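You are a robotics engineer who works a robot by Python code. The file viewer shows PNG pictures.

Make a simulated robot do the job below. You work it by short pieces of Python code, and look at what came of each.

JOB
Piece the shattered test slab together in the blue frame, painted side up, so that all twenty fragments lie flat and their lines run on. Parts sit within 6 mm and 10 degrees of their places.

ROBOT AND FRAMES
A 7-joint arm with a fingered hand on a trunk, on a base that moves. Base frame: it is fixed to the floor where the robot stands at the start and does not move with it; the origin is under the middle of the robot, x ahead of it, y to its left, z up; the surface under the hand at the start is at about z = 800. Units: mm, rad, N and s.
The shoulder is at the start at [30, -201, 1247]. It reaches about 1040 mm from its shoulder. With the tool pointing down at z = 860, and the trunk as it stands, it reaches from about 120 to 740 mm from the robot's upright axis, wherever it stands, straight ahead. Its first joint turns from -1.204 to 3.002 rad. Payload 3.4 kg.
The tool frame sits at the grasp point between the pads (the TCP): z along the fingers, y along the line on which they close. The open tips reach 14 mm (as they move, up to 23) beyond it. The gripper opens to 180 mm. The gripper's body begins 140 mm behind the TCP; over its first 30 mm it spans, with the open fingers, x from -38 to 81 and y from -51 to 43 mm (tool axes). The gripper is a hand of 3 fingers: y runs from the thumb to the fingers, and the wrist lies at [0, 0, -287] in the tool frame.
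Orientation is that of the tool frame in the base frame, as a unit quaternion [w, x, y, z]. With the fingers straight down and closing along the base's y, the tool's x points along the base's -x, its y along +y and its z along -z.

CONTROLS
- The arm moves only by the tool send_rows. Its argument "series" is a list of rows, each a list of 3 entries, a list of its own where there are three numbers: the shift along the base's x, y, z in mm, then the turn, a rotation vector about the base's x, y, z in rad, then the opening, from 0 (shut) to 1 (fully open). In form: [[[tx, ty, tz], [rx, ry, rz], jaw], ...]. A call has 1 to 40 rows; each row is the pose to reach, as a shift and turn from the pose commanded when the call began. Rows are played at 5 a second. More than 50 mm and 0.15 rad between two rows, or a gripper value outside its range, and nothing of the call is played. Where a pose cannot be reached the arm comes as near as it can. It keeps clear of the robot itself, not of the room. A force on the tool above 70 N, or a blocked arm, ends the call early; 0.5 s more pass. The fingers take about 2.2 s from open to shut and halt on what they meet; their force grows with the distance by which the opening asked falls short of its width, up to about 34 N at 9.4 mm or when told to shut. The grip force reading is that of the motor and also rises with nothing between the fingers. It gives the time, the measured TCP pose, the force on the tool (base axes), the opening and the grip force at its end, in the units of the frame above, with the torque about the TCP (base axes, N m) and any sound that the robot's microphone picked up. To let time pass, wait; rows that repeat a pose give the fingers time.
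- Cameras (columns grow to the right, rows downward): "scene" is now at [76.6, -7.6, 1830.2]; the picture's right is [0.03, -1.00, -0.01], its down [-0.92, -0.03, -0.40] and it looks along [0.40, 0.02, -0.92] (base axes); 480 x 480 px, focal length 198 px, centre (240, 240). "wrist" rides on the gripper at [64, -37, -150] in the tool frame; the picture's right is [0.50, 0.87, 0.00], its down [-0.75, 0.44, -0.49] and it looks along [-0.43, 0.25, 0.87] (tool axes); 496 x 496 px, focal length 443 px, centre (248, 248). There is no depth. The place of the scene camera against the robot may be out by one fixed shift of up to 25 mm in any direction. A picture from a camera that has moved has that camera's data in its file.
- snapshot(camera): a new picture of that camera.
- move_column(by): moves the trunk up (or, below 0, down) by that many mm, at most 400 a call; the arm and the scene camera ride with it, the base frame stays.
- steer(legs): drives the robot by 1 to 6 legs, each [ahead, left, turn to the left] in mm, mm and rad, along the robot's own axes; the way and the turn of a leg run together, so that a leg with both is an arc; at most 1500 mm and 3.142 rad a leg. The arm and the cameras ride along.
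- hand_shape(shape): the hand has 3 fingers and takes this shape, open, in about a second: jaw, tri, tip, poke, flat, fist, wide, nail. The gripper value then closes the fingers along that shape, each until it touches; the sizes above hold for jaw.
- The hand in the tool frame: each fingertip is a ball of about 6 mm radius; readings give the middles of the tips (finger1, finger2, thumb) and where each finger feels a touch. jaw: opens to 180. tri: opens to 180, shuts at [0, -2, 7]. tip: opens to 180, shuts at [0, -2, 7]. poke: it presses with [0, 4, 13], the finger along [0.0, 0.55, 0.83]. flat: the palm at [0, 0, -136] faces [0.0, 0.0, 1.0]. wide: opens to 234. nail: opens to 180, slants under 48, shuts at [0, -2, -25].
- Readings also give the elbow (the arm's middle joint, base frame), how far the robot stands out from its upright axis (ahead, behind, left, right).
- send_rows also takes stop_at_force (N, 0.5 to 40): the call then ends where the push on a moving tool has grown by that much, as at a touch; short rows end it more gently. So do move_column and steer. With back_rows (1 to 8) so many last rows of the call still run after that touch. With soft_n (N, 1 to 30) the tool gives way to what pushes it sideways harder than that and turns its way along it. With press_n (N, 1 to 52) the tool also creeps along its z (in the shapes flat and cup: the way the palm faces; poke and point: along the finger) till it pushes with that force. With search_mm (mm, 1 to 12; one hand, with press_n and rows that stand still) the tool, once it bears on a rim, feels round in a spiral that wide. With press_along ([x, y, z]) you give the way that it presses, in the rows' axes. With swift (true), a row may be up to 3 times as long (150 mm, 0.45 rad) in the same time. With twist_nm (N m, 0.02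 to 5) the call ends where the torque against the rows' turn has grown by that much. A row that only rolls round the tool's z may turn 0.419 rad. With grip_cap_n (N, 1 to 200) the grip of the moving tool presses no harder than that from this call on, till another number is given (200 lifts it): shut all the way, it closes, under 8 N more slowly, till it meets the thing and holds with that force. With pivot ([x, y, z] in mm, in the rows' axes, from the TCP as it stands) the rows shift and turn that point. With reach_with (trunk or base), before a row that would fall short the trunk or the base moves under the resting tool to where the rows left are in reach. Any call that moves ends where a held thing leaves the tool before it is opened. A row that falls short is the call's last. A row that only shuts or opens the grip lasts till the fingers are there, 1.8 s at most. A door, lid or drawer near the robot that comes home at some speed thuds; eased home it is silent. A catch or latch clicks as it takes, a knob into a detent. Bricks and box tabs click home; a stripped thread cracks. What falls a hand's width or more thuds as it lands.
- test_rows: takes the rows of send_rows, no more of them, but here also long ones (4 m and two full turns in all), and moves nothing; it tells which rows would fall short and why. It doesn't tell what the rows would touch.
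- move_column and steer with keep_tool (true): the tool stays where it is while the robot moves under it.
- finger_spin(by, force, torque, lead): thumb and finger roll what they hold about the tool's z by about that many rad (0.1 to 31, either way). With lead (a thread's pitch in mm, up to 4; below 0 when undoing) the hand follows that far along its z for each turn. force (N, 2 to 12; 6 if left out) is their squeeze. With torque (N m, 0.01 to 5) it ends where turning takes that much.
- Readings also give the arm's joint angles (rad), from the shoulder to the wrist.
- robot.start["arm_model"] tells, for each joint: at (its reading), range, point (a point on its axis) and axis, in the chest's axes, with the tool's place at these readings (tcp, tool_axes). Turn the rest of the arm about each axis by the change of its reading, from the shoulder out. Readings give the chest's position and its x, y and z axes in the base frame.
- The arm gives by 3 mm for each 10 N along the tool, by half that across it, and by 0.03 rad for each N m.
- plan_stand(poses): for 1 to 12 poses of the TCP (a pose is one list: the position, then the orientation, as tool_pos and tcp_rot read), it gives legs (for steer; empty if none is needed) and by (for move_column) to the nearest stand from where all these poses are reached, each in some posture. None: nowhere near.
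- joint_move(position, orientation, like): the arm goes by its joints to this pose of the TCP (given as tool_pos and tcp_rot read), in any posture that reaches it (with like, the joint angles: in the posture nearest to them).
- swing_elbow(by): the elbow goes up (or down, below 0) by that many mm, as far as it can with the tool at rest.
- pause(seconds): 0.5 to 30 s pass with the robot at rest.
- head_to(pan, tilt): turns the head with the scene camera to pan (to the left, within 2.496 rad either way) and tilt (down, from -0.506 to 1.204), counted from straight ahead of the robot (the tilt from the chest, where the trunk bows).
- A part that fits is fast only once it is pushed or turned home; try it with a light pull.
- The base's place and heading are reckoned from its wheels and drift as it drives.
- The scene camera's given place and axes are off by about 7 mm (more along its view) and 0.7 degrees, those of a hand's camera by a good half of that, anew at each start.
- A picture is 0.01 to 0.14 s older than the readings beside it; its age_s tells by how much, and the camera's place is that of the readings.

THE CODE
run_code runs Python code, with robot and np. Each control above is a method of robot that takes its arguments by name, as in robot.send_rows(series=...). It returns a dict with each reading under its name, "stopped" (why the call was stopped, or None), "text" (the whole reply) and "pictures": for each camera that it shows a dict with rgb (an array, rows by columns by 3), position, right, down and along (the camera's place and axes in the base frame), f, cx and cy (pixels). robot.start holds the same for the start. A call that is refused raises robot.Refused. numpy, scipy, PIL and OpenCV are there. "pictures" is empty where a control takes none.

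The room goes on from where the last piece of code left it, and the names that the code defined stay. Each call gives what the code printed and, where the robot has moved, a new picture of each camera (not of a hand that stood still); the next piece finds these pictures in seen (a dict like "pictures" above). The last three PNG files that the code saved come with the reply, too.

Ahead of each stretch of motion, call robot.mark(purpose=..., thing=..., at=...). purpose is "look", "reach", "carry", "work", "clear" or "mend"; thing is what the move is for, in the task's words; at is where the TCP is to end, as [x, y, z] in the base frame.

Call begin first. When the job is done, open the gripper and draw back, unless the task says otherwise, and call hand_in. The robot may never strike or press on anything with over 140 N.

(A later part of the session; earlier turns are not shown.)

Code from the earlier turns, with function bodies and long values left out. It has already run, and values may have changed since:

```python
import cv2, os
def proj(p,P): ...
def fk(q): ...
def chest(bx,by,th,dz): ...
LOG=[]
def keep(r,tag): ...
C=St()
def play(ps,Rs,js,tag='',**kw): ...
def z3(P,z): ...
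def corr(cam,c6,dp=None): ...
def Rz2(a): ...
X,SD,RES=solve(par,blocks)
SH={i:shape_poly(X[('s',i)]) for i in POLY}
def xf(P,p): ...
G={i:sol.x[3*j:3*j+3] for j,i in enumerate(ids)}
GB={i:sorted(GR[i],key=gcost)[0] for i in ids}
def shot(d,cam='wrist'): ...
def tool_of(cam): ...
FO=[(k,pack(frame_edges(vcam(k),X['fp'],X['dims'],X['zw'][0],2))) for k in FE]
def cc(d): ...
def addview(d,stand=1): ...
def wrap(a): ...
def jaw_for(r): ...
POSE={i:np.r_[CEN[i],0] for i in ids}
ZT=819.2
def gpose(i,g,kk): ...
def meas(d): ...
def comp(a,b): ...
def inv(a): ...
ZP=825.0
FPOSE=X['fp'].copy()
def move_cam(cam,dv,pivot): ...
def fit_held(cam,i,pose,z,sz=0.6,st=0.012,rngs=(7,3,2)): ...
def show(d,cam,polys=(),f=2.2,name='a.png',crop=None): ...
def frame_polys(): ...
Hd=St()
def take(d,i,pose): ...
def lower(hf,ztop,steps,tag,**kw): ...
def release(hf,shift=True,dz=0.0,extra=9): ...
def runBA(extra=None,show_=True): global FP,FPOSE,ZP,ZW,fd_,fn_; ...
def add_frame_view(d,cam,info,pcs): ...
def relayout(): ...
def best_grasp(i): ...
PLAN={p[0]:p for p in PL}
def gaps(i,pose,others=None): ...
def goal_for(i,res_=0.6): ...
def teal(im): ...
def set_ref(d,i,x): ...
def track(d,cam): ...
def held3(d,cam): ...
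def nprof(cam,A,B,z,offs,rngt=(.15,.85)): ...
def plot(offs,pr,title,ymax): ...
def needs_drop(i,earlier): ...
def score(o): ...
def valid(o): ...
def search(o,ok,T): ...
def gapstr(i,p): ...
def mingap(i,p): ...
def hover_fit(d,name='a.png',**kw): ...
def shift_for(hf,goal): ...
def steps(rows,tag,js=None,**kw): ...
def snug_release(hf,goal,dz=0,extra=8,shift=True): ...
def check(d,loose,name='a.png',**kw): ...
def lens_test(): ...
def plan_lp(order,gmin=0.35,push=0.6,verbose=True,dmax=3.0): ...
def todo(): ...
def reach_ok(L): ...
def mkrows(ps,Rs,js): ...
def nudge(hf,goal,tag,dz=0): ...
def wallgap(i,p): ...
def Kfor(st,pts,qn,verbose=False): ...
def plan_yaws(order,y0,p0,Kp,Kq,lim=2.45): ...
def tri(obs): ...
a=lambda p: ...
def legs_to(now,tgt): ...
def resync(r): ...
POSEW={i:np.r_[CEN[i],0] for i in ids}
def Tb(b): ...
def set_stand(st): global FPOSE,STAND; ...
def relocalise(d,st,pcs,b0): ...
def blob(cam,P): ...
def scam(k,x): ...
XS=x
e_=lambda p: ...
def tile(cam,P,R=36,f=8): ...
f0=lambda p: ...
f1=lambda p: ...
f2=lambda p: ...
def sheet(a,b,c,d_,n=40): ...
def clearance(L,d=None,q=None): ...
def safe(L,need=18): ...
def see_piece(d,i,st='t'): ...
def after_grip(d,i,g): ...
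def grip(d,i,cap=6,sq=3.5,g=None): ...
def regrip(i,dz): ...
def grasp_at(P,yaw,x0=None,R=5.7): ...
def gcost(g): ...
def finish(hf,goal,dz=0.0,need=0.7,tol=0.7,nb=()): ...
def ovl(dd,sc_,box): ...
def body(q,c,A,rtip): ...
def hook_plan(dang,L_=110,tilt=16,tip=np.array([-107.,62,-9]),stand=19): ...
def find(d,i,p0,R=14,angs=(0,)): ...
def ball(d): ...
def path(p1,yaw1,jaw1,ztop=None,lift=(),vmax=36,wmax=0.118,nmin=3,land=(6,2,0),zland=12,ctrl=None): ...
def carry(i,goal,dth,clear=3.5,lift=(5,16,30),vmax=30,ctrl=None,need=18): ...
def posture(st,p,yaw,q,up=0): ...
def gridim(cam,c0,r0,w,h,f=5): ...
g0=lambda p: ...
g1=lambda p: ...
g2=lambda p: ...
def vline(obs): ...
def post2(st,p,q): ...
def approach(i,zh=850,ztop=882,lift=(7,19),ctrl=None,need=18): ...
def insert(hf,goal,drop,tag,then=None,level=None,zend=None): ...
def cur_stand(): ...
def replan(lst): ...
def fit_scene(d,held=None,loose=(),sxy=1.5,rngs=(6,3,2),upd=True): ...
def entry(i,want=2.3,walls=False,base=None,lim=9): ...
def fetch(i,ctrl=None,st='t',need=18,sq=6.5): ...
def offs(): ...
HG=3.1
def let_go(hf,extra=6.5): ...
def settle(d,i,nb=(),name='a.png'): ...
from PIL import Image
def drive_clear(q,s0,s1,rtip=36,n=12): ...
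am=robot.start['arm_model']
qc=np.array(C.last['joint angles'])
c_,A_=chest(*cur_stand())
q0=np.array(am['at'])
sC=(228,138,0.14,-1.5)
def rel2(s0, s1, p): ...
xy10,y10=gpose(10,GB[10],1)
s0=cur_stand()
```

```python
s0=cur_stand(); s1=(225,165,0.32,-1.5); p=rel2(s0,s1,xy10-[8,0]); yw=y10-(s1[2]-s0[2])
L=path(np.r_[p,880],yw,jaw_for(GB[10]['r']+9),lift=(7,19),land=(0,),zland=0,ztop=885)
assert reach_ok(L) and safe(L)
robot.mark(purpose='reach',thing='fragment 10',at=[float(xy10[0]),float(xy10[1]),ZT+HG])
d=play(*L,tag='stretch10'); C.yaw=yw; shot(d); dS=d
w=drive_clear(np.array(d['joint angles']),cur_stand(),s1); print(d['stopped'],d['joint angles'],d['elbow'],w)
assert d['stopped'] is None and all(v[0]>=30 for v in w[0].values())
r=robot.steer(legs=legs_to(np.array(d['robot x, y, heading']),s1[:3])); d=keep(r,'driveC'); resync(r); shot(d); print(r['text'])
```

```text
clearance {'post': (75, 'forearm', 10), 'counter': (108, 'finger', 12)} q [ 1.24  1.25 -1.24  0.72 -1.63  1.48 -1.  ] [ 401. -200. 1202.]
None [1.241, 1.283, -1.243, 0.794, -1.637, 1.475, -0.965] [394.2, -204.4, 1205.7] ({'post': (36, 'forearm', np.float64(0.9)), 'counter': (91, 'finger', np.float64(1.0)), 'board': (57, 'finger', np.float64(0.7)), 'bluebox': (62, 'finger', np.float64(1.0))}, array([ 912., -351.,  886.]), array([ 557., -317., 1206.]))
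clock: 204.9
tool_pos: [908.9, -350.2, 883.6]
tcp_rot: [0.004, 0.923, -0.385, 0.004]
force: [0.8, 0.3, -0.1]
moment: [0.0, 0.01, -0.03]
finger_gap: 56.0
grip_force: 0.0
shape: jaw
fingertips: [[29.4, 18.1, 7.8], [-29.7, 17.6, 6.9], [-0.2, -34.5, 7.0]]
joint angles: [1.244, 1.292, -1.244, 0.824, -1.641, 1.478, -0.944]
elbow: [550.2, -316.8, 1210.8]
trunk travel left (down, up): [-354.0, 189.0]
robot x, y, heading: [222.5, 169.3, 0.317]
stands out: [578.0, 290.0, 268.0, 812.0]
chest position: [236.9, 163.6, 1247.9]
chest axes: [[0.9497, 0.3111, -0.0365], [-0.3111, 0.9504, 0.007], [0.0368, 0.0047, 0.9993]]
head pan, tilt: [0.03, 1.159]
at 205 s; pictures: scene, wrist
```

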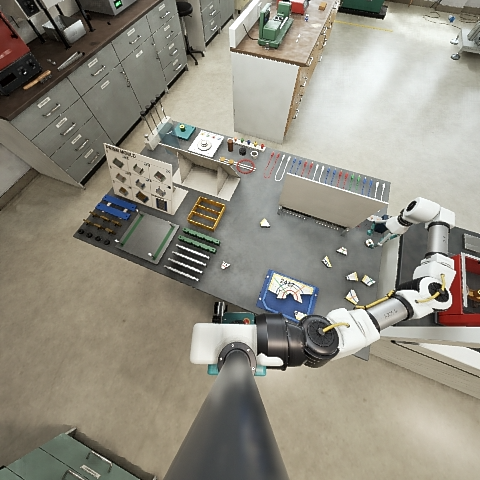

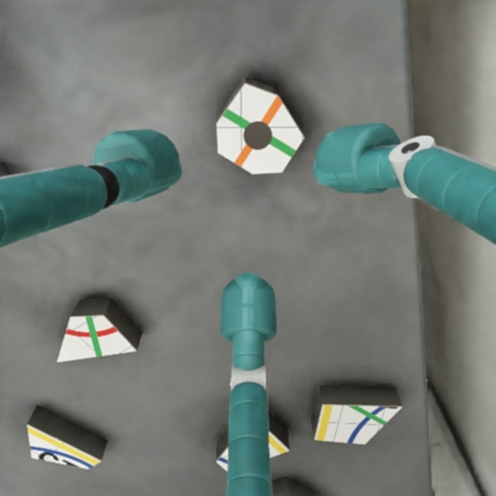

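```python
X['b4']=X['b3'].copy(); set_stand(4); relocalise(d,4,[10,9,12,8],X['b3'].copy())
show(d,cc(d),[(z3(xf(SH[j],POSE[j]),ZT),(255,0,255)) for j in (10,9,12,8,11)],name='a.png',f=1.8)
print(POSE[10],gpose(10,GB[10],1),C.p,C.yaw)
```

```text
10 0.79 [-1.377 -2.188 -0.002] 0.67
9 0.8 [-1.802 -1.356  0.003] 0.26
12 0.82 [-2.868 -1.857 -0.004] 0.19
8 0.75 [-2.58  -0.351 -0.002] 0.42
b [1.3894 2.9702 0.0074] [0.9257 0.9104 0.0018]
[ 921.4729 -359.255    -0.0074] (array([ 921.2619, -359.0806]), np.float64(2.348830271812337)) [ 908.9 -350.2  883.6] 2.3512187315439217
at 205 s; pictures: a.png
```

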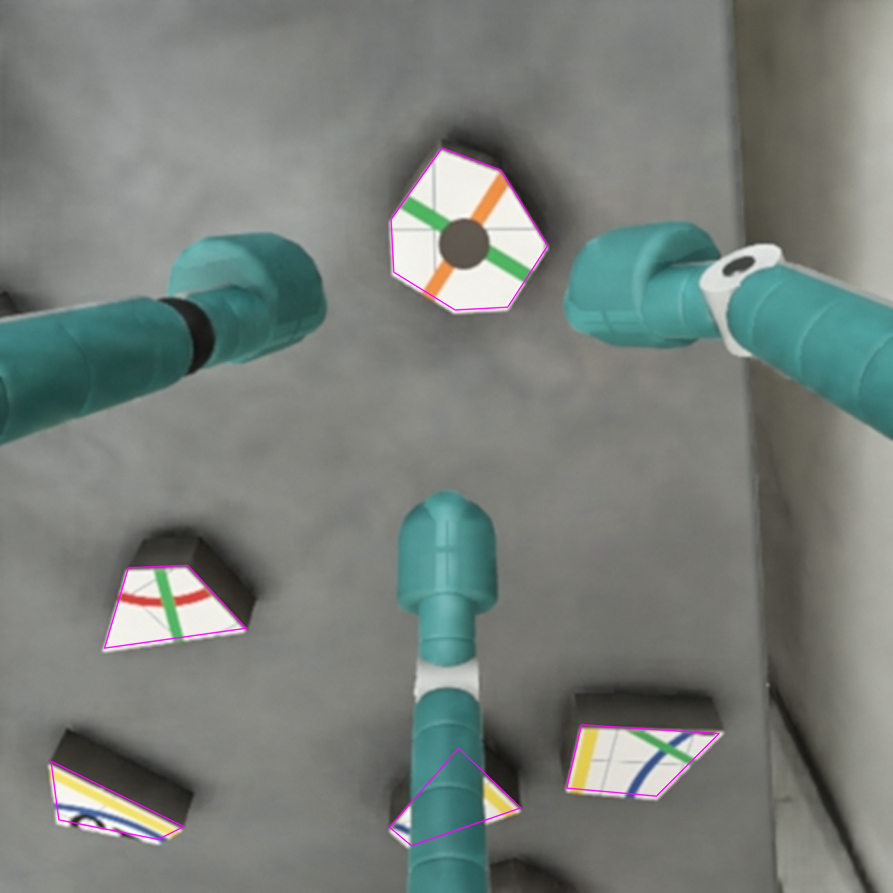

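```python
PLAN[10]=(10,1,2.35,0.22)
d=approach(10,ztop=None,lift=()); see_piece(d,10); d=grip(d,10,cap=7.9,sq=6.5); print(d['ok'],Hd.h)
```

```text
clearance {'board': (65, 'wrist', 0), 'post': (46, 'forearm', 0), 'bluebox': (49, 'finger', 4), 'counter': (74, 'finger', 4)} q [ 1.21  1.19 -1.25  0.61 -1.62  1.43 -1.06] [ 574. -295. 1190.]
pre 10 None q [1.204, 1.211, -1.243, 0.654, -1.623, 1.424, -1.038] elbow [569.4, -300.1, 1190.5] meas-cmd [ 1.2 -4.2 -2.4]
seen 10 0.73 [-0.828 -0.98  -0.002] [0.2 0.3 0.2 0.2 0.1 0.2 0.3 0.2 0.2 0.2 0.2 0.1 0.1 0.2]
gap, margin [1.8425 2.1599] rms 0.276
  v [ 0.156  0.386 -0.497  0.001 -0.002 -0.   ] res 0.21
grip: gap 35.6 want 37.2 gf 6.7 touch [[16.1, 10.1, 6.8], [-16.9, 9.9, 7.0], [-0.9, -20.5, 6.8]] F [-0.1, -0.04, 0.02] meas-cmd [ 2.1 -3.4 -3.1]
  moved [ 0.256  1.378 -0.   ] tilt [ 0.002 -0.001] h vis 3.36 h read 2.63 res 0.2
True 2.9979501127931485
at 209 s; pictures: scene, wrist, b.png
```

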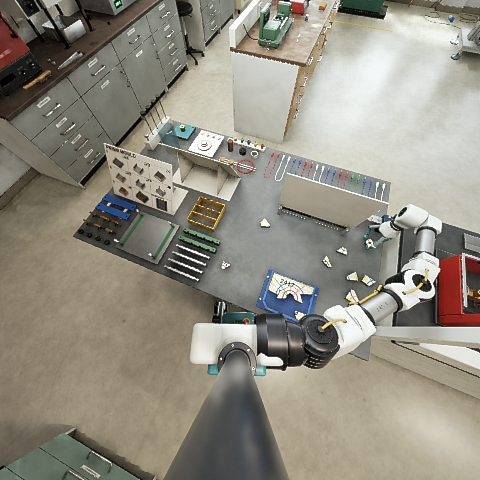

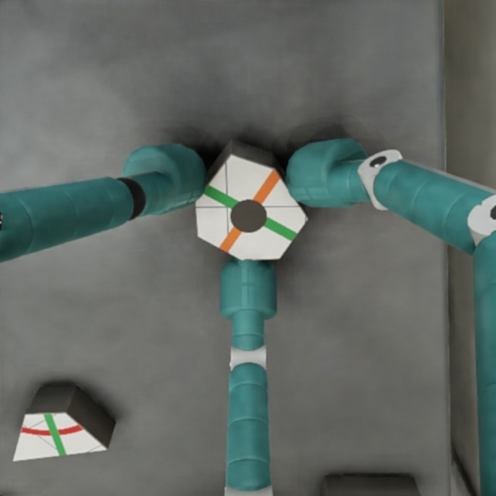

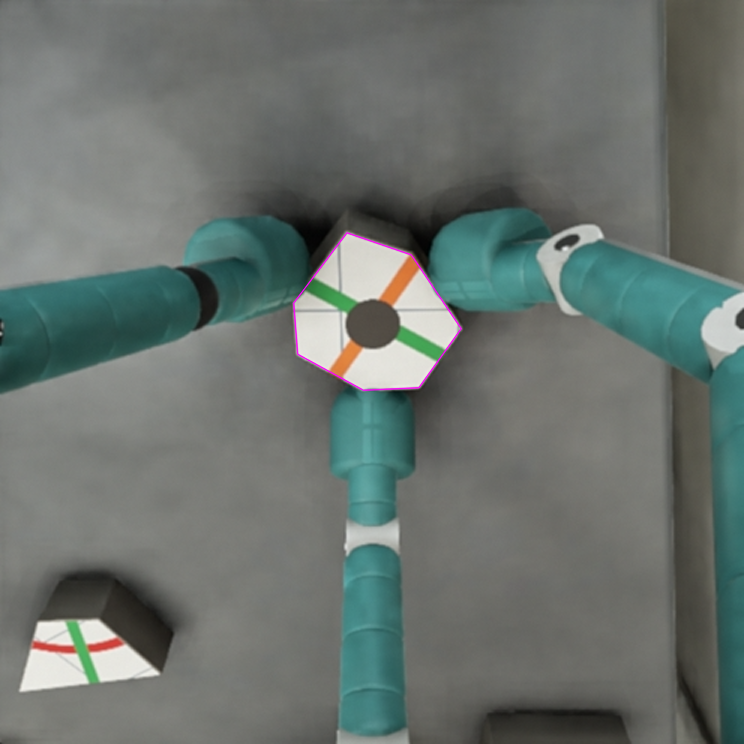

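```python
rem=[15,9,19,12,14,11,13,8,4]; qn=np.array([1.1,1.5,-1.33,1.95,-1.72,1.35,0.])
import itertools,time
def eval_stand(st,verbose=False):
    out=[]
    for i in rem:
        for nm_,p_ in (('p',np.r_[POSEW[i][:2],822]),('P',np.r_[POSEW[i][:2],865]),('q',np.r_[comp(X['fp'],G[i])[:2],840]),('Q',np.r_[comp(X['fp'],G[i])[:2],865])):
            e_1,q_,cl=post2(st,p_,qn.copy()); out.append((i,nm_,e_1,q_[3],cl))
    if verbose: print([(a,b,round(c,3),round(float(d_),2),round(e_2)) for a,b,c,d_,e_2 in out])
    o=[x_ for x_ in out if x_[0]!=4 or x_[1] in 'qQ']
    return max(x_[2] for x_ in out),min(x_[3] for x_ in out),max(x_[3] for x_ in out),min(x_[4] for x_ in o)
t0_=time.time()
for st in [(177,339,0.098,0),(177,339,0.2,0),(160,330,0.2,0),(160,350,0.15,0),(150,340,0.25,0),(177,339,0.098,30),(170,360,0.2,0),(150,320,0.2,0),(140,340,0.3,0)]:
    print(st,np.round(eval_stand(st),2))
print(time.time()-t0_); eval_stand((177,339,0.098,0),True)
```

```text
(177, 339, 0.098, 0) [ 0.02  0.54  2.46 23.35]
(177, 339, 0.2, 0) [ 0.05  0.63  2.46 24.66]
(160, 330, 0.2, 0) [ 0.02  0.57  2.46 23.54]
(160, 350, 0.15, 0) [ 0.    0.37  2.45 24.75]
(150, 340, 0.25, 0) [ 0.01  0.48  2.46 25.01]
(177, 339, 0.098, 30) [ 0.    0.47  2.45 23.7 ]
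(170, 360, 0.2, 0) [ 0.02  0.42  2.46 25.89]
(150, 320, 0.2, 0) [ 0.01  0.54  2.46 21.96]
(140, 340, 0.3, 0) [ 0.01  0.44  2.46 25.52]
4.002790451049805
[(15, 'p', np.float64(0.001), 1.49, 24), (15, 'P', np.float64(0.001), 1.53, 23), (15, 'q', np.float64(0.0), 2.32, 186), (15, 'Q', np.float64(0.0), 2.34, 192), (9, 'p', np.float64(0.001), 0.54, 39), (9, 'P', np.float64(0.0), 0.6, 34), (9, 'q', np.float64(0.0), 2.22, 191), (9, 'Q', np.float64(0.0), 2.24, 195), (19, 'p', np.float64(0.001), 2.02, 210), (19, 'P', np.float64(0.001), 2.06, 238), (19, 'q', np.float64(0.0), 2.31, 199), (19, 'Q', np.float64(0.0), 2.33, 205), (12, 'p', np.float64(0.001), 0.54, 56), (12, 'P', np.float64(0.0), 0.61, 51), (12, 'q', np.float64(0.0), 2.17, 190), (12, 'Q', np.float64(0.0), 2.19, 196), (14, 'p', np.float64(0.0), 1.68, 38), (14, 'P', np.float64(0.0), 1.72, 38), (14, 'q', np.float64(0.0), 2.05, 166), (14, 'Q', np.float64(0.0), 2.07, 169), (11, 'p', np.float64(0.001), 0.96, 76), (11, 'P', np.float64(0.001), 1.01, 74), (11, 'q', np.float64(0.0), 2.37, 155), (11, 'Q', np.float64(0.0), 2.4, 156), (13, 'p', np.float64(0.0), 1.27, 24), (13, 'P', np.float64(0.0), 1.31, 24), (13, 'q', np.float64(0.0), 2.41, 188), (13, 'Q', np.float64(0.0), 2.44, 196), (8, 'p', np.float64(0.0), 1.23, 125), (8, 'P', np.float64(0.0), 1.27, 119), (8, 'q', np.float64(0.0), 2.35, 216), (8, 'Q', np.float64(0.0), 2.38, 222), (4, 'p', np.float64(0.001), 1.07, 1), (4, 'P', np.float64(0.001), 1.11, -6), (4, 'q', np.float64(0.0), 2.46, 165), (4, 'Q', np.float64(0.016), 2.46, 166)]
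at 209 s; pictures: none, as the robot has not moved
```

```python
s5=(167,340,0.11,0); print(np.round(eval_stand(s5),2))
Hd.holding=10; robot.mark(purpose='carry',thing='fragment 10',at=[float(v) for v in np.r_[comp(FPOSE,G[10])[:2],ZP+3]])
d=steps([(0,0,5,0),(-1,0,16,0),(-3,1,30,0),(-5,2,42,0),(-6,2,46,0)],'lift10')
x,u,rms=track(d,cc(d)); print(d['stopped'],d['grip_force'],u.round(2),rms,d['joint angles'])
w=drive_clear(np.array(d['joint angles']),cur_stand(),s5,rtip=24); print(w)
assert d['stopped'] is None and all(v[0]>=30 for v in w[0].values()) and abs(u[2])<1.5
r=robot.steer(legs=legs_to(np.array(d['robot x, y, heading']),s5[:3])); d=keep(r,'driveA3'); resync(r); shot(d); print(r['text'])
x,u,rms=track(d,cc(d)); print(u.round(2),rms)
```

```text
[ 0.    0.46  2.46 23.28]
None 7.2 [-0.2  -0.13  0.24  0.01 -0.01 -0.  ] 2.5873728932087108 [1.22, 1.262, -1.234, 0.752, -1.635, 1.457, -0.988]
({'board': (56, 'wrist', np.float64(0.2)), 'post': (45, 'forearm', np.float64(0.1)), 'bluebox': (63, 'finger', np.float64(0.0)), 'counter': (96, 'finger', np.float64(0.0))}, array([ 735., -311.,  876.]), array([ 397., -197., 1202.]))
clock: 212.4
tool_pos: [739.5, -322.5, 869.1]
tcp_rot: [0.002, 0.879, -0.477, 0.002]
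force: [-0.1, 1.0, -1.6]
moment: [-0.01, 0.05, 0.02]
finger_gap: 35.6
grip_force: 7.6
shape: jaw
fingertips: [[19.5, 12.3, 6.6], [-21.0, 11.0, 7.5], [0.0, -24.4, 7.3]]
touch: [[16.1, 9.6, 7.2], [-17.3, 8.9, 6.9], [-1.0, -20.1, 7.1]]
joint angles: [1.22, 1.262, -1.234, 0.752, -1.635, 1.456, -0.988]
elbow: [396.0, -203.3, 1204.0]
trunk travel left (down, up): [-354.0, 189.0]
robot x, y, heading: [169.2, 332.6, 0.111]
stands out: [580.0, 280.0, 268.0, 821.0]
chest position: [181.5, 325.7, 1247.3]
chest axes: [[0.9931, 0.1118, -0.0366], [-0.1117, 0.9937, 0.0069], [0.0371, -0.0027, 0.9993]]
head pan, tilt: [0.03, 1.159]
[ 0.12  0.29  0.54  0.   -0.   -0.01] 4.496440030386912
at 212 s; pictures: scene, wrist
```

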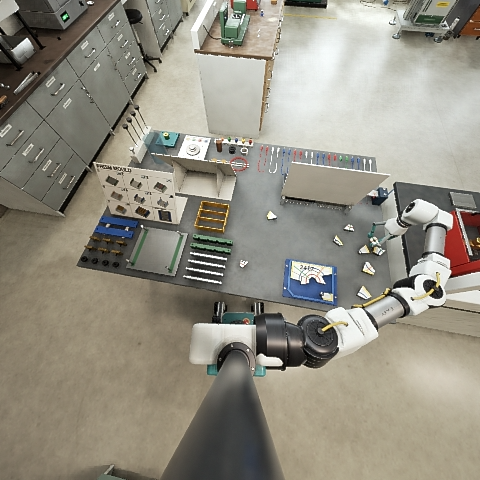

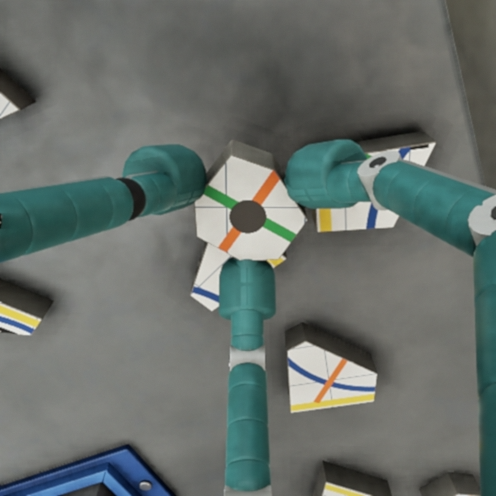

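```python
X['b5']=X['b4'].copy(); set_stand(5); relocalise(d,5,[13],X['b4'].copy())
x,u,rms=track(d,cc(d)); tp,Rt=tool_of(d['w']); tpm,ym=meas(d); rel=comp(inv(np.r_[tp[:2],ym]),x[:3]); print(Hd.rel,rel,Hd.h,tp[2]-x[3]); Hd.rel=rel
e=entry(10,want=2.6); dth=wrap(comp(comp(FPOSE,e),inv(Hd.rel))[2]-C.yaw); print(dth)
d=carry(10,e,dth,clear=5,lift=()); Hd.holding=None; hf=hover_fit(d,sxy=3,rngs=(12,6,3,2))
```

```text
13 0.86 [1.396 2.335 0.   ] 0.12
b [0.1589 1.0877 0.0071] [1.4864 0.8347 0.0043]
[ 0.2721  0.422  -2.3579] [ 0.3844  0.132  -2.3697] 2.9979501127931485 2.8231360084441803
entry 10 (np.float64(-8.0), np.float64(-2.5)) 17*:2.6/3.2 6*:2.8/2.8 16*:6.6/6.7 18*:7.5/7.2
0.4425986371474524
  clearance {'post': (74, 'forearm', 1)} q [ 1.    1.72 -1.36  2.24 -1.75  1.22 -0.35] [ 245. -250. 1267.]
hov 10 None q [1.005, 1.714, -1.363, 2.255, -1.765, 1.225, -0.321] gf 8.1 gap 35.6
hov10  F [0.1, 0.9, 0.1] dv [-0.108  1.099 -1.078 -0.    -0.    -0.001] nf 6 rms 1.1 tool-cmd [ 0.24  0.56 -0.6 ]
  top z 847.61 (+22.4) h 2.8 tilt [ 0.014 -0.01 ] slip [ 0.39  0.1   0.59  0.01  0.01 -0.01] rms 5.2 | off [-6.87 -3.43] 0.1 | gaps 17*:3.5/4.1 6*:1.4/1.4 16*:5.3/5.4 18*:7.6/7.4
at 217 s; pictures: scene, wrist, a.png
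```

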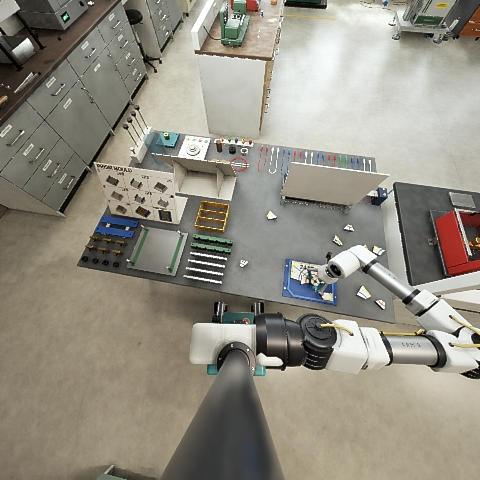

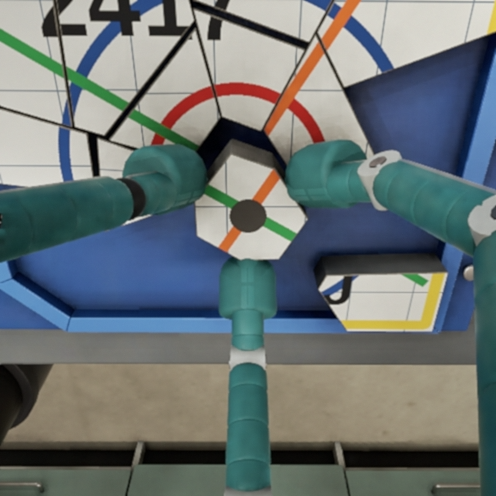

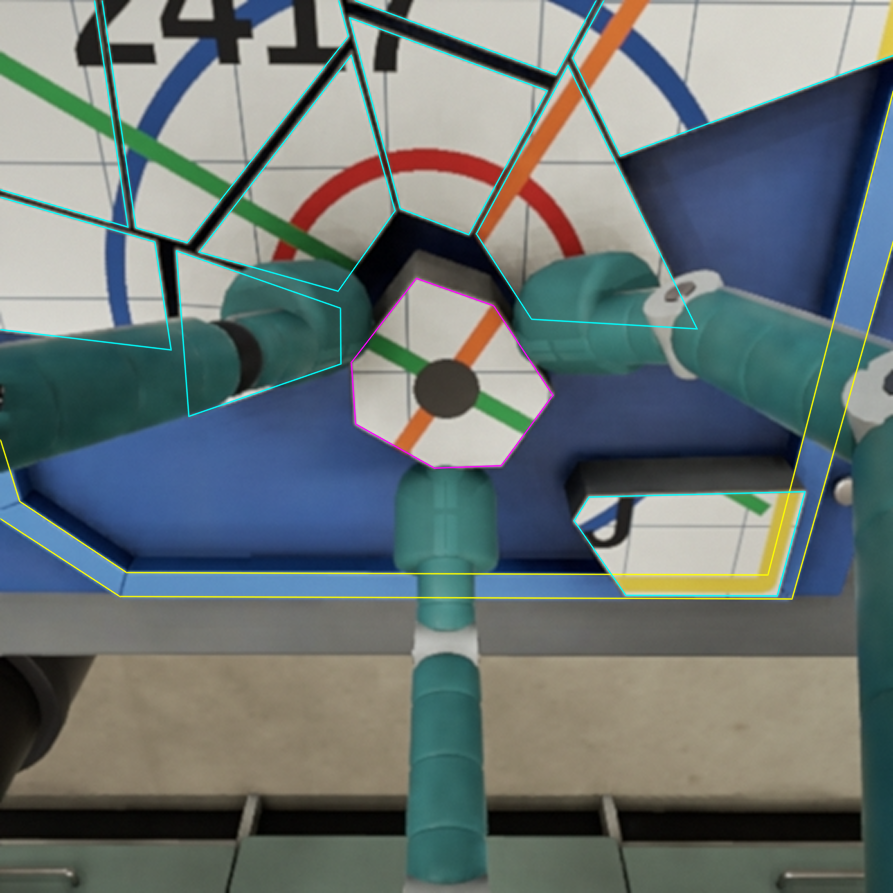

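```python
k=addview(d,5); FO.append((k,hf['info']['pkf'])); runBA(show_=False); set_stand(5); print(X['b5'],FPOSE); hf=hover_fit(d)
g=G[10]+np.array([1.0,0.7,0]); print(gapstr(10,g))
d=insert(hf,G[10]+np.array([-8,-2.5,0]),True,'low10',then=g); hf=hover_fit(d,loose=[16,17,18],rngs=(10,5,3,2)); offs()
```

```text
[-0.0606  1.8205  0.0066] [493.6515  -6.25    -0.0412]
hov10  F [0.1, 0.9, 0.1] dv [ 0.163  0.317 -0.981  0.    -0.    -0.001] nf 6 rms 1.0 tool-cmd [ 0.51 -0.22 -0.51]
  top z 847.62 (+22.4) h 2.9 tilt [ 0.014 -0.01 ] slip [ 0.39  0.1   0.59  0.01  0.01 -0.01] rms 5.2 | off [-6.87 -3.41] 0.0 | gaps 17*:3.4/4.0 6*:1.6/1.6 16*:5.5/5.6 18*:7.6/7.4
17*:-0.9/-0.2 6*:0.7/0.6 16*:-0.5/-0.4 18*:-0.4/-0.7
  insert shift [-1.09  0.96] -0.001 [ -1.8  -4.1  -6.1  -8.1 -11.3] [  8.03   3.79 -11.27  -0.  ]
low10  F [-0.2, -0.4, -0.3] dv [-1.144 -1.481  0.159 -0.    -0.    -0.002] nf 5 rms 1.0 tool-cmd [-0.43  0.22 -0.7 ]
  top z 836.19 (+11.0) h 2.8 tilt [0.01  0.002] slip [ 0.49  0.01  0.63 -0.    0.01  0.01] rms 5.5 | off [0.24 0.82] 0.9 | gaps 17*:-0.2/0.6 6*:0.9/1.3 16*:0.4/0.8 18*:0.2/0.2
{20: (0.8, 0.4, -0.0), 5: (0.8, 0.2, -0.1), 7: (0.5, 0.1, -0.2), 3: (0.3, 1.1, -0.1), 2: (0.8, 1.0, 0.1), 1: (-1.4, -1.0, 0.3), 17: (-1.2, 0.5, -2.6), 18: (-0.2, 0.7, 0.8), 16: (-0.1, 0.9, -0.0), 6: (0.9, 1.0, -0.0)}
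at 219 s; pictures: scene, wrist, a.png
```

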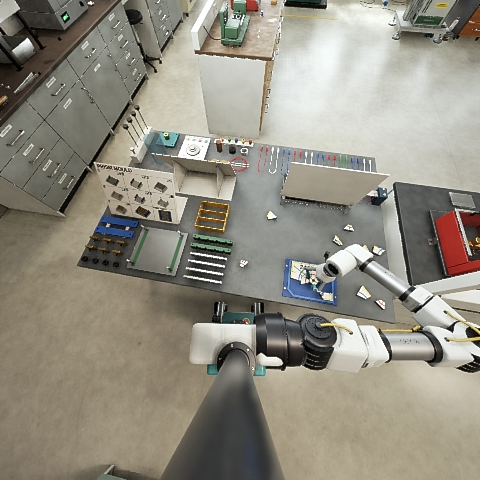

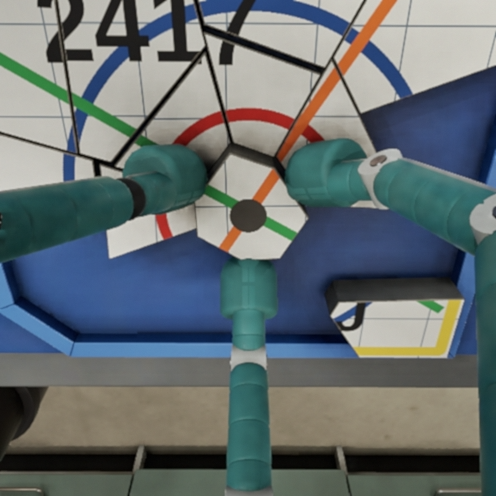

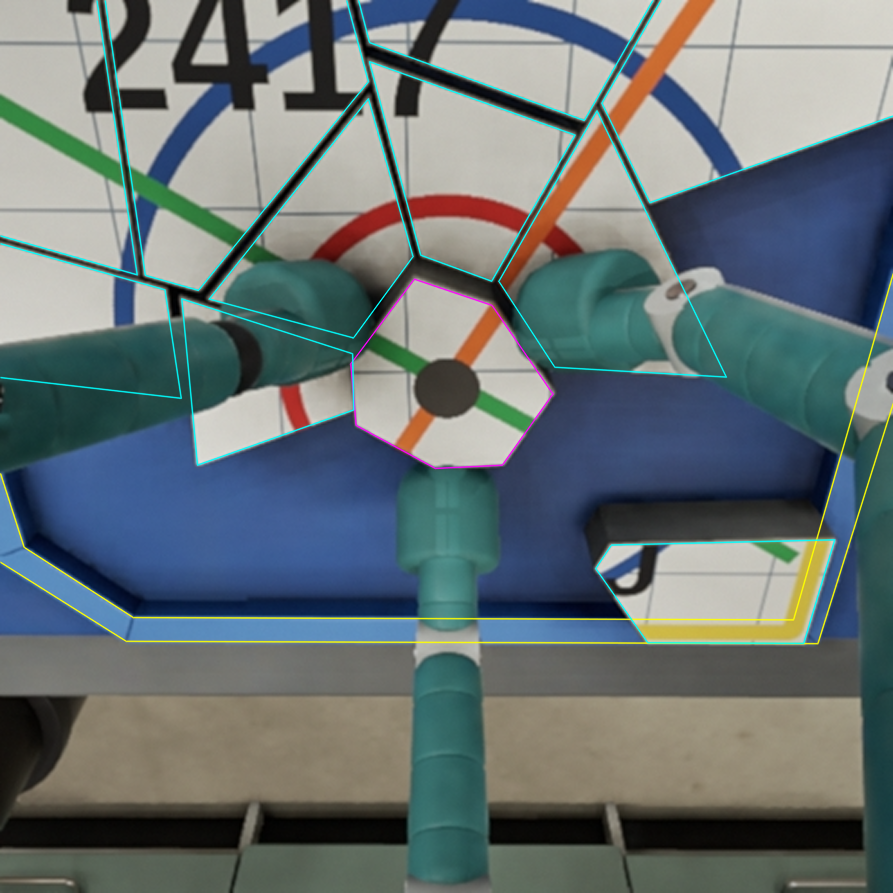

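```python
d=nudge(hf,G[10]+np.array([1.4,1.0,0.005]),'snug10'); hf=hover_fit(d,loose=[16,17,18],name='b.png')
d=let_go(hf); _=settle(d,10,nb=[16,17,18])
```

```text
nudge [1.17 0.13] -0.01
snug10  F [-0.6, 0.3, -0.1] dv [-0.196 -0.879  0.01   0.    -0.    -0.001] nf 4 rms 1.1 tool-cmd [-0.09  0.28 -1.07]
  top z 835.92 (+10.7) h 2.7 tilt [ 0.013 -0.003] slip [0.48 0.01 0.73 0.   0.01 0.01] rms 5.1 | off [1.65 1.16] 0.4 | gaps 17*:-0.2/0.3 6*:0.5/0.7 16*:0.5/0.6 18*:0.1/0.1
  drop shift [ 0.1  -0.75] -1.0
rel10 F [-0.16, 0.18, -0.27] gap 43.4 dv [-0.126 -0.824  0.18  -0.    -0.001 -0.002] nf 4 {'F': 1.0, 20: 0.4, 5: 0.2, 7: 0.1, 3: 0.1, 2: 0.1, 1: 0.7, 17: 0.1, 18: 0.1, 16: 0.3, 6: 0.5, 10: 0.8} tool-cmd [ 0.31  0.4  -0.77]
   10 off [1.8  0.41] -0.6 gaps 17*:0.7/1.0 6*:0.3/-0.1 16*:0.5/0.4 18*:1.1/0.8 | z -0.69 tilt [-0.004  0.004]
   16 off [1.43 0.45] 0.2 gaps 10*:0.4/0.5 6*:0.5/0.6 18*:1.9/2.1 5*:0.1/0.4 20*:0.7/0.8 | z +0.10 tilt [-0.007 -0.003]
   17 off [-1.16  0.82] -2.3 gaps 10*:1.0/0.7 18*:2.8/1.7 2*:1.7/0.8 20*:2.1/2.0 | z -0.04 tilt [0.    0.003]
   18 off [0.55 1.58] -0.0 gaps 10*:0.7/1.1 16*:2.1/1.9 17*:1.7/2.8 20*:0.0/0.1 | z -0.18 tilt [0.002 0.003]
{20: (0.8, 0.4, -0.0), 5: (0.8, 0.2, -0.1), 7: (0.5, 0.1, -0.2), 3: (0.3, 1.1, -0.1), 2: (0.9, 0.9, 0.0), 1: (-1.4, -1.0, 0.3), 17: (-1.2, 0.8, -2.3), 18: (0.5, 1.6, -0.0), 16: (1.4, 0.5, 0.2), 6: (1.1, 0.9, 0.1), 10: (1.8, 0.4, -0.6)}
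at 221 s; pictures: scene, wrist, b.png, a.png
```

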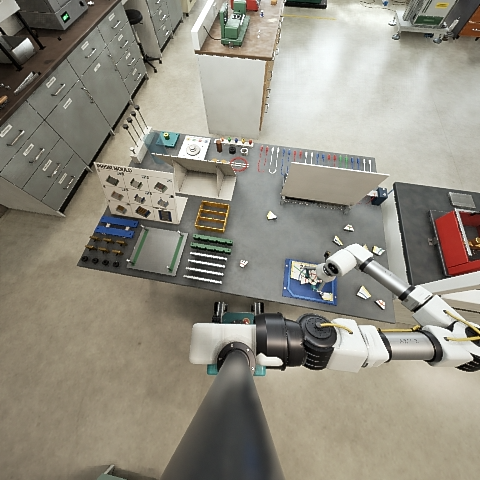

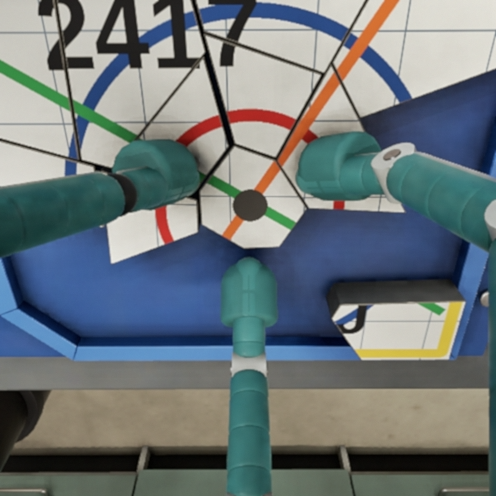

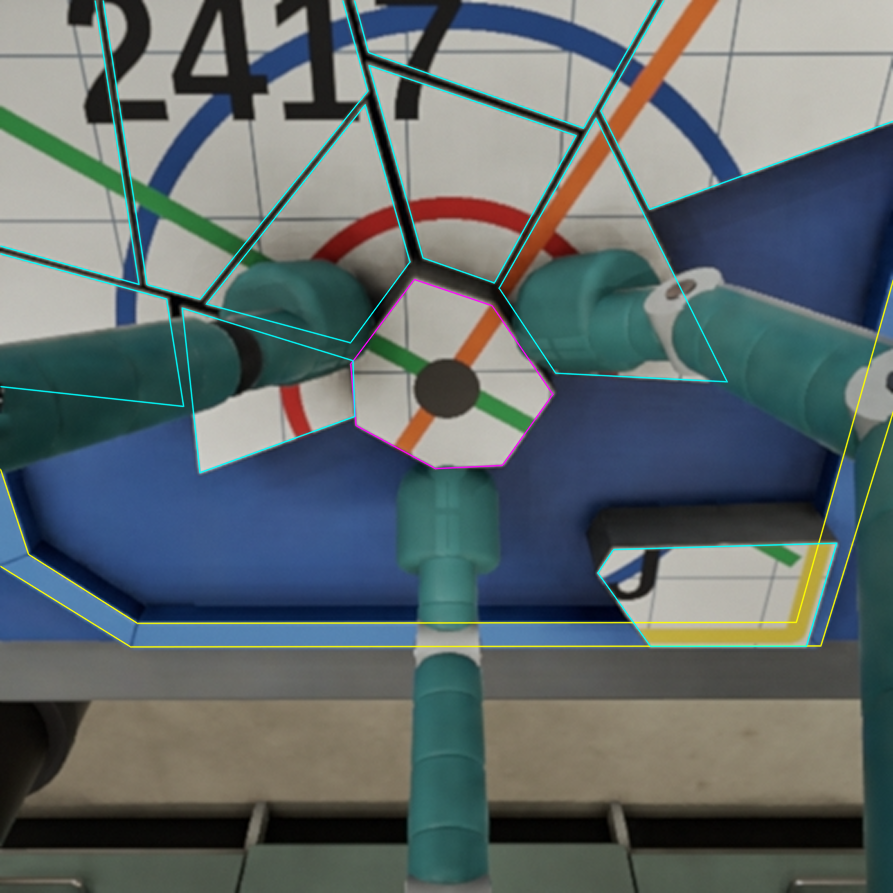

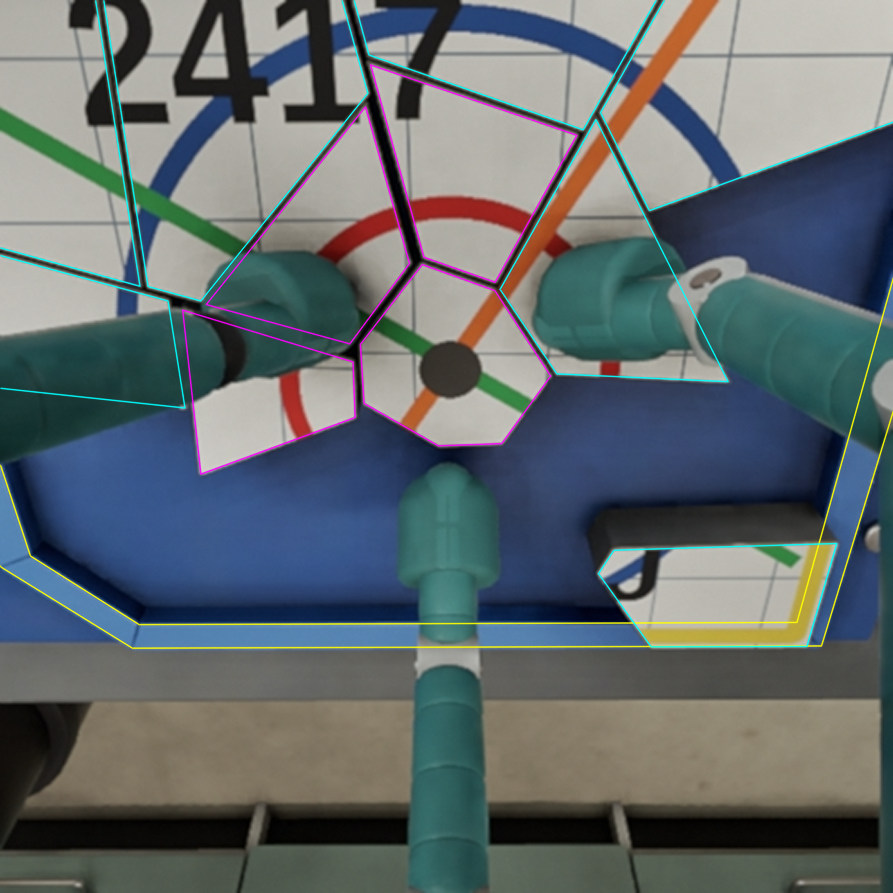

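```python
replan([15,9,19,12,14,11,13,8,4])
def options(i,**kw):
    for kk in range(-3,5):
        xy,yaw=gpose(i,GB[i],kk)
        if abs(yaw-C.yaw)>4.2: continue
        L=path(np.r_[xy,850],yaw,jaw_for(GB[i]['r']+9),ztop=882,lift=(7,19),land=(4,0,-14,-28),zland=11,**kw)
        w,q_,el=clearance(L); d0=wrap(comp(FPOSE,G[i])[2]-POSE[i][2]); print(i,kk,round(yaw,2),len(L[0]),w,'j7',round(q_[6],2),'j4',round(q_[3],2),'dth',round(d0,2))
options(15); print(C.yaw)
```

```text
[(15, 0, 1.93, 0.01), (9, 1, 2.45, 1.22), (19, 2, 5.49, -2.65), (12, 1, 3.19, -2.83), (14, 0, 0.41, -0.69), (11, 0, 0.46, 2.75), (13, 1, 2.56, 0.24), (8, 1, 2.4, -2.18), (4, 0, 0.79, 1.1)] [1.1 1.2 3.1 1.  1.4 1.3 1.3 1.6 2.2] [2.3 2.1 2.2 2.  2.  2.6 2.4 2.2 2.6]
15 -1 -0.16 30 {'post': (17, 'block', 23), 'counter': (104, 'finger', 29)} j7 1.24 j4 1.51 dth 0.01
15 0 1.93 16 {'post': (2, 'camera', 11), 'counter': (104, 'finger', 15)} j7 -0.85 j4 1.5 dth 0.01
15 1 4.03 19 {'post': (16, 'block', 13), 'counter': (104, 'finger', 18)} j7 -2.93 j4 1.5 dth 0.01
15 2 6.12 37 {'post': (30, 'finger', 36), 'counter': (104, 'finger', 36)} j7 -2.7 j4 1.63 dth 0.01
2.579238259017078
at 221 s; pictures: none, as the robot has not moved
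```

```python
print([l['tag'] for l in LOG if 'elb' in l['tag'] or 'swing' in l['tag']])
qc=np.array(C.last['joint angles']); st=cur_stand()
for i,yw in ((15,-0.16),(15,4.03),(13,0.46),(13,2.56),(14,0.41),(14,2.5)):
    for up in (0,30,60,90):
        print(i,yw,up,posture(st,np.r_[gpose(i,GB[i],0)[0],835],yw,qc.copy(),up=up))
for a in range(0,120,6):
    g_=grasp_at(SH[15],np.radians(a))
    if g_ is not None and g_.get('ok'): print(a,round(g_['r'],1),'vm',round(g_['vm'],1),'ang',round(g_['ang']),'w',round(g_['w'],2),g_['k'],round(gcost(g_),2))
```

```text
[]
15 -0.16 0 (np.float64(0.0), array([ 1.06,  2.  , -1.7 ,  1.51, -1.27,  0.98,  1.24]), array([ 145., -238., 1313.]), {'post': 22})
15 -0.16 30 (np.float64(0.001), array([ 0.8 ,  2.  , -1.58,  1.53, -1.12,  0.86,  1.19]), array([ 169., -235., 1343.]), {'post': 24})
15 -0.16 60 (np.float64(0.001), array([ 0.51,  2.02, -1.47,  1.55, -0.92,  0.73,  1.09]), array([ 199., -230., 1373.]), {'post': 28})
15 -0.16 90 (np.float64(0.001), array([ 0.19,  2.06, -1.36,  1.59, -0.63,  0.6 ,  0.91]), array([ 241., -219., 1402.]), {'post': 32})
15 4.03 0 (np.float64(0.0), array([ 0.98,  2.  , -1.66,  1.52, -1.22,  0.94, -2.96]), array([ 152., -237., 1323.]), {'post': 23})
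15 4.03 30 (np.float64(0.001), array([ 0.68,  2.01, -1.54,  1.53, -1.04,  0.81, -3.03]), array([ 180., -233., 1356.]), {'post': 25})
15 4.03 60 (np.float64(0.0), array([ 0.4 ,  2.03, -1.43,  1.56, -0.84,  0.69, -3.15]), array([ 212., -226., 1383.]), {'post': 29})
15 4.03 90 (np.float64(0.001), array([ 0.08,  2.08, -1.33,  1.61, -0.5 ,  0.55, -3.37]), array([ 258., -213., 1411.]), {'post': 32})
13 0.46 0 (np.float64(0.0), array([ 1.04,  1.64, -1.42,  1.3 , -1.41,  1.19,  0.84]), array([ 267., -248., 1251.]), {'post': 23})
13 0.46 30 (np.float64(0.001), array([ 0.17,  1.7 , -0.7 ,  1.3 , -1.27,  1.08,  0.81]), array([ 282., -244., 1281.]), {'post': 24})
13 0.46 60 (np.float64(0.001), array([-0.13,  1.79, -0.54,  1.31, -1.11,  0.97,  0.77]), array([ 299., -238., 1310.]), {'post': 25})
13 0.46 90 (np.float64(0.0), array([-0.32,  1.9 , -0.53,  1.34, -0.9 ,  0.85,  0.69]), array([ 323., -225., 1341.]), {'post': 27})
13 2.56 0 (np.float64(0.0), array([ 1.  ,  1.64, -1.39,  1.3 , -1.41,  1.18, -1.26]), array([ 268., -248., 1251.]), {'post': 24})
13 2.56 30 (np.float64(0.0), array([ 0.17,  1.7 , -0.7 ,  1.3 , -1.27,  1.08, -1.29]), array([ 282., -244., 1281.]), {'post': 24})
13 2.56 60 (np.float64(0.001), array([-0.16,  1.8 , -0.54,  1.32, -1.09,  0.96, -1.34]), array([ 302., -236., 1314.]), {'post': 26})
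13 2.56 90 (np.float64(0.001), array([-0.32,  1.9 , -0.53,  1.34, -0.9 ,  0.85, -1.41]), array([ 323., -225., 1341.]), {'post': 27})
14 0.41 0 (np.float64(0.0), array([ 1.02,  1.96, -1.59,  1.71, -1.4 ,  0.99,  0.96]), array([ 163., -241., 1313.]), {'post': 39})
14 0.41 30 (np.float64(0.001), array([ 0.74,  1.97, -1.44,  1.71, -1.3 ,  0.87,  0.93]), array([ 184., -237., 1343.]), {'post': 40})
14 0.41 60 (np.float64(0.001), array([ 0.48,  2.  , -1.31,  1.72, -1.16,  0.76,  0.87]), array([ 210., -230., 1372.]), {'post': 42})
14 0.41 90 (np.float64(0.0), array([ 0.2 ,  2.06, -1.19,  1.74, -0.97,  0.62,  0.76]), array([ 244., -218., 1401.]), {'post': 46})
14 2.5 0 (np.float64(0.0), array([ 0.97,  1.96, -1.56,  1.71, -1.39,  0.97, -1.13]), array([ 166., -240., 1318.]), {'post': 39})
14 2.5 30 (np.float64(0.001), array([ 0.7 ,  1.98, -1.41,  1.71, -1.28,  0.86, -1.17]), array([ 188., -236., 1348.]), {'post': 40})
14 2.5 60 (np.float64(0.001), array([ 0.4 ,  2.01, -1.27,  1.72, -1.12,  0.72, -1.24]), array([ 219., -228., 1380.]), {'post': 42})
14 2.5 90 (np.float64(0.0), array([ 0.14,  2.07, -1.17,  1.75, -0.91,  0.58, -1.36]), array([ 254., -215., 1408.]), {'post': 48})
0 20.7 vm 3.0 ang 14 w 0.26 [0 3 1] 1.55
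6 21.2 vm 0.8 ang 20 w 0.25 [0 3 1] 2.57
12 22.0 vm -1.5 ang 26 w 0.26 [0 3 1] 3.0
18 22.6 vm -3.7 ang 32 w 0.29 [0 3 1] 3.24
24 22.8 vm 1.5 ang 38 w 0.29 [0 3 2] 2.97
30 22.9 vm 3.3 ang 44 w 0.21 [0 3 2] 3.86
36 23.3 vm -5.5 ang 50 w 0.14 [0 0 2] 30.13
42 24.2 vm -5.1 ang 56 w 0.14 [0 0 2] 5.11
54 24.5 vm -3.1 ang 52 w 0.1 [1 0 2] 30.07
60 23.3 vm 0.9 ang 49 w 0.12 [1 0 2] 29.29
66 22.4 vm 5.1 ang 43 w 0.18 [1 0 2] 3.63
72 21.8 vm 7.4 ang 37 w 0.24 [1 0 2] 2.61
78 21.5 vm 3.8 ang 31 w 0.3 [1 0 2] 2.09
84 21.4 vm 0.2 ang 30 w 0.26 [1 0 2] 1.89
90 21.2 vm -2.7 ang 19 w 0.22 [1 0 2] 2.45
96 20.8 vm -4.5 ang 13 w 0.2 [1 0 2] 2.66
102 20.5 vm 1.7 ang 9 w 0.21 [1 0 3] 1.37
108 20.3 vm 3.9 ang 3 w 0.23 [1 0 3] 0.5
114 20.4 vm 5.0 ang 8 w 0.25 [1 0 3] 0.85
at 221 s; pictures: none, as the robot has not moved
```

```python
def approach(i,zh=850,ztop=882,lift=(7,19),ctrl=None,need=18,off=(0,0)):
    g=GB[i]; xy,yaw=gpose(i,g,PLAN[i][1]); tgt=np.r_[xy+off,zh]
    L=path(tgt,yaw,jaw_for(g['r']+9),ztop=ztop,lift=lift,land=(4,0),zland=11,ctrl=ctrl)
    if not reach_ok(L) or not safe(L,need): return None
    robot.mark(purpose='reach',thing='fragment %d'%i,at=[float(x) for x in np.r_[xy,ZT+HG]])
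    d=play(*L,tag='pre%d'%i); C.yaw=yaw; d['cmd']=np.r_[C.p,C.yaw]; shot(d); print('pre',i,d['stopped'],'q',d['joint angles'],'elbow',d['elbow'],'meas-cmd',(meas(d)[0]-C.p).round(1)); return d
GB[15]=grasp_at(SH[15],np.radians(109.5)); PLAN[15]=(15,1,4.0,0.01)
d=approach(15,zh=856,off=(-4,18),need=28)
```

```text
clearance {'post': (23, 'block', 14)} q [ 1.11  2.06 -1.67  1.6  -1.33  1.04 -2.85] [ 125. -234. 1317.]
at 221 s; pictures: scene, wrist
```

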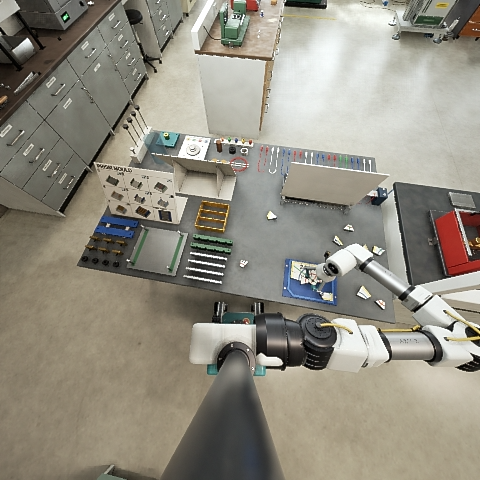

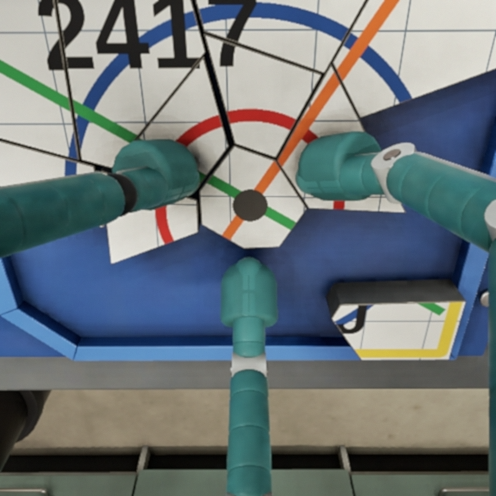

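```python
xy15,y15=gpose(15,GB[15],1)
for off in [(0,0),(-18,8),(-15,15),(0,25)]:
    L=path(np.r_[xy15+off,856],y15,jaw_for(GB[15]['r']+9),ztop=882,lift=(7,19),land=(4,0),zland=11); w,q_,el=clearance(L)
    c_,A_=chest(*cur_stand()); S,r_,nm=body(q_,c_,A_,33); print(off,w,[(n_,s_.round().tolist()) for s_,n_ in zip(S,nm) if n_ in('block','wrist')])
sc_=robot.snapshot(camera='scene')['pictures']['scene']; cam=corr(sc_,XS)
im=cv2.resize(sc_['rgb'][220:380,320:480],None,fx=6,fy=6,interpolation=cv2.INTER_CUBIC)
Ti=inv(Tb(X['b5']))
for xy in [(458,-424),(508,-424),(458,-480)]:
    xy=xf(np.array([xy],float),Ti)[0]; uv=[(proj(cam,np.r_[xy,z])-[320,220])*6 for z in (800,1300)]
    cv2.line(im,tuple(uv[0].astype(int).tolist()),tuple(uv[1].astype(int).tolist()),(255,0,255),1,cv2.LINE_AA)
Image.fromarray(im).save('a.png')
```

```text
(0, 0) {'post': (16, 'block', 13), 'counter': (112, 'finger', 16)} [('block', [391.0, -413.0, 1143.0]), ('block', [364.0, -399.0, 1161.0]), ('wrist', [425.0, -347.0, 1143.0]), ('wrist', [408.0, -380.0, 1143.0]), ('wrist', [431.0, -333.0, 1143.0])]
(-18, 8) {'post': (34, 'block', 13)} [('block', [373.0, -405.0, 1143.0]), ('block', [346.0, -391.0, 1161.0]), ('wrist', [407.0, -338.0, 1143.0]), ('wrist', [390.0, -372.0, 1143.0]), ('wrist', [413.0, -325.0, 1143.0])]
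(-15, 15) {'post': (33, 'block', 13)} [('block', [378.0, -399.0, 1143.0]), ('block', [350.0, -386.0, 1161.0]), ('wrist', [410.0, -331.0, 1143.0]), ('wrist', [394.0, -365.0, 1143.0]), ('wrist', [416.0, -318.0, 1143.0])]
(0, 25) {'post': (21, 'block', 14)} [('block', [396.0, -390.0, 1143.0]), ('block', [368.0, -378.0, 1161.0]), ('wrist', [425.0, -322.0, 1143.0]), ('wrist', [410.0, -356.0, 1143.0]), ('wrist', [431.0, -308.0, 1143.0])]
at 221 s; pictures: a.png
```

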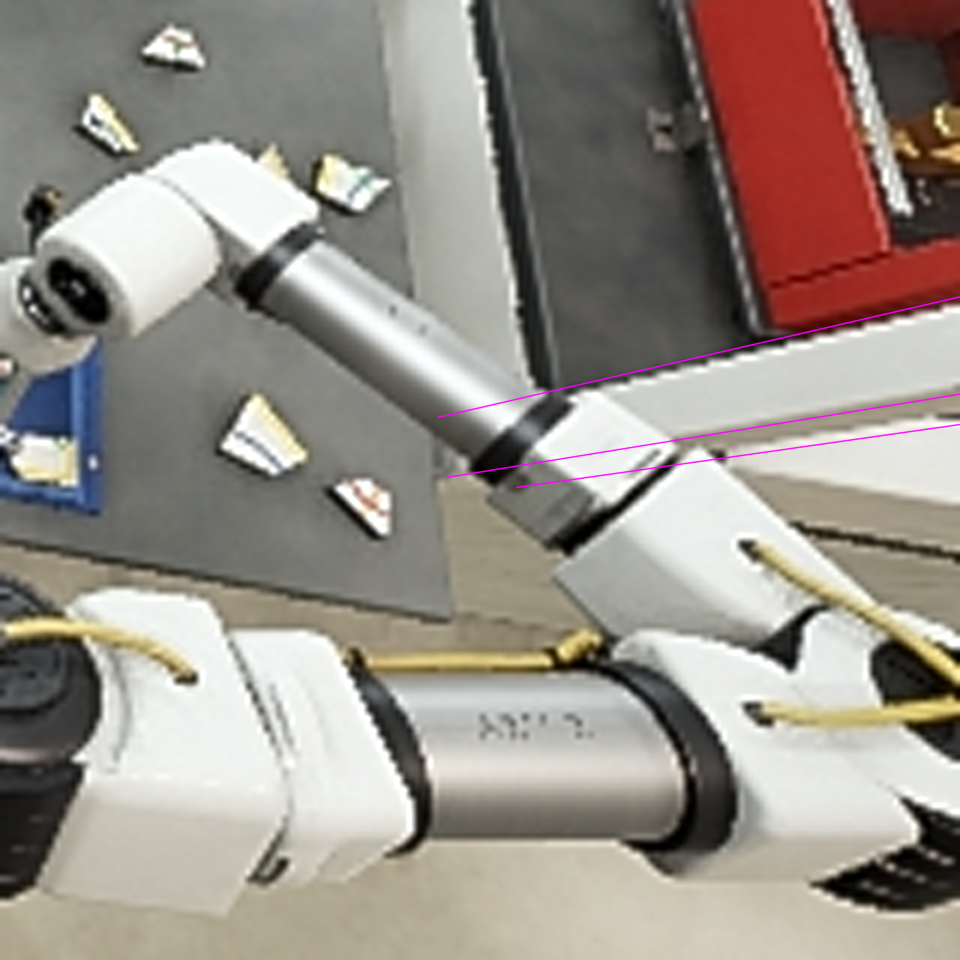

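```python
d=approach(15,zh=854,off=(-15,11),need=28)
sc_=robot.snapshot(camera='scene')['pictures']['scene']; im=ovl(d,sc_,(250,350)); cam=corr(sc_,XS)
for xy in [(458,-424),(508,-424),(458,-480)]:
    xy=xf(np.array([xy],float),Ti)[0]; uv=[(proj(cam,np.r_[xy,z])-[350,250])*6 for z in (800,1300)]
    cv2.line(im,tuple(uv[0].astype(int).tolist()),tuple(uv[1].astype(int).tolist()),(0,255,255),1,cv2.LINE_AA)
Image.fromarray(im).save('a.png'); print(d['force'],d['joint angles'])
```

```text
clearance {'post': (32, 'block', 13)} q [ 1.12  2.07 -1.69  1.59 -1.32  1.03 -2.88] [ 119. -232. 1317.]
pre 15 None q [1.126, 2.091, -1.682, 1.618, -1.33, 1.033, -2.868] elbow [113.4, -227.6, 1322.5] meas-cmd [ 0.3  1.8 -1.6]
[0.0, 0.7, -0.1] [1.126, 2.091, -1.682, 1.618, -1.33, 1.033, -2.868]
at 226 s; pictures: scene, wrist, a.png
```

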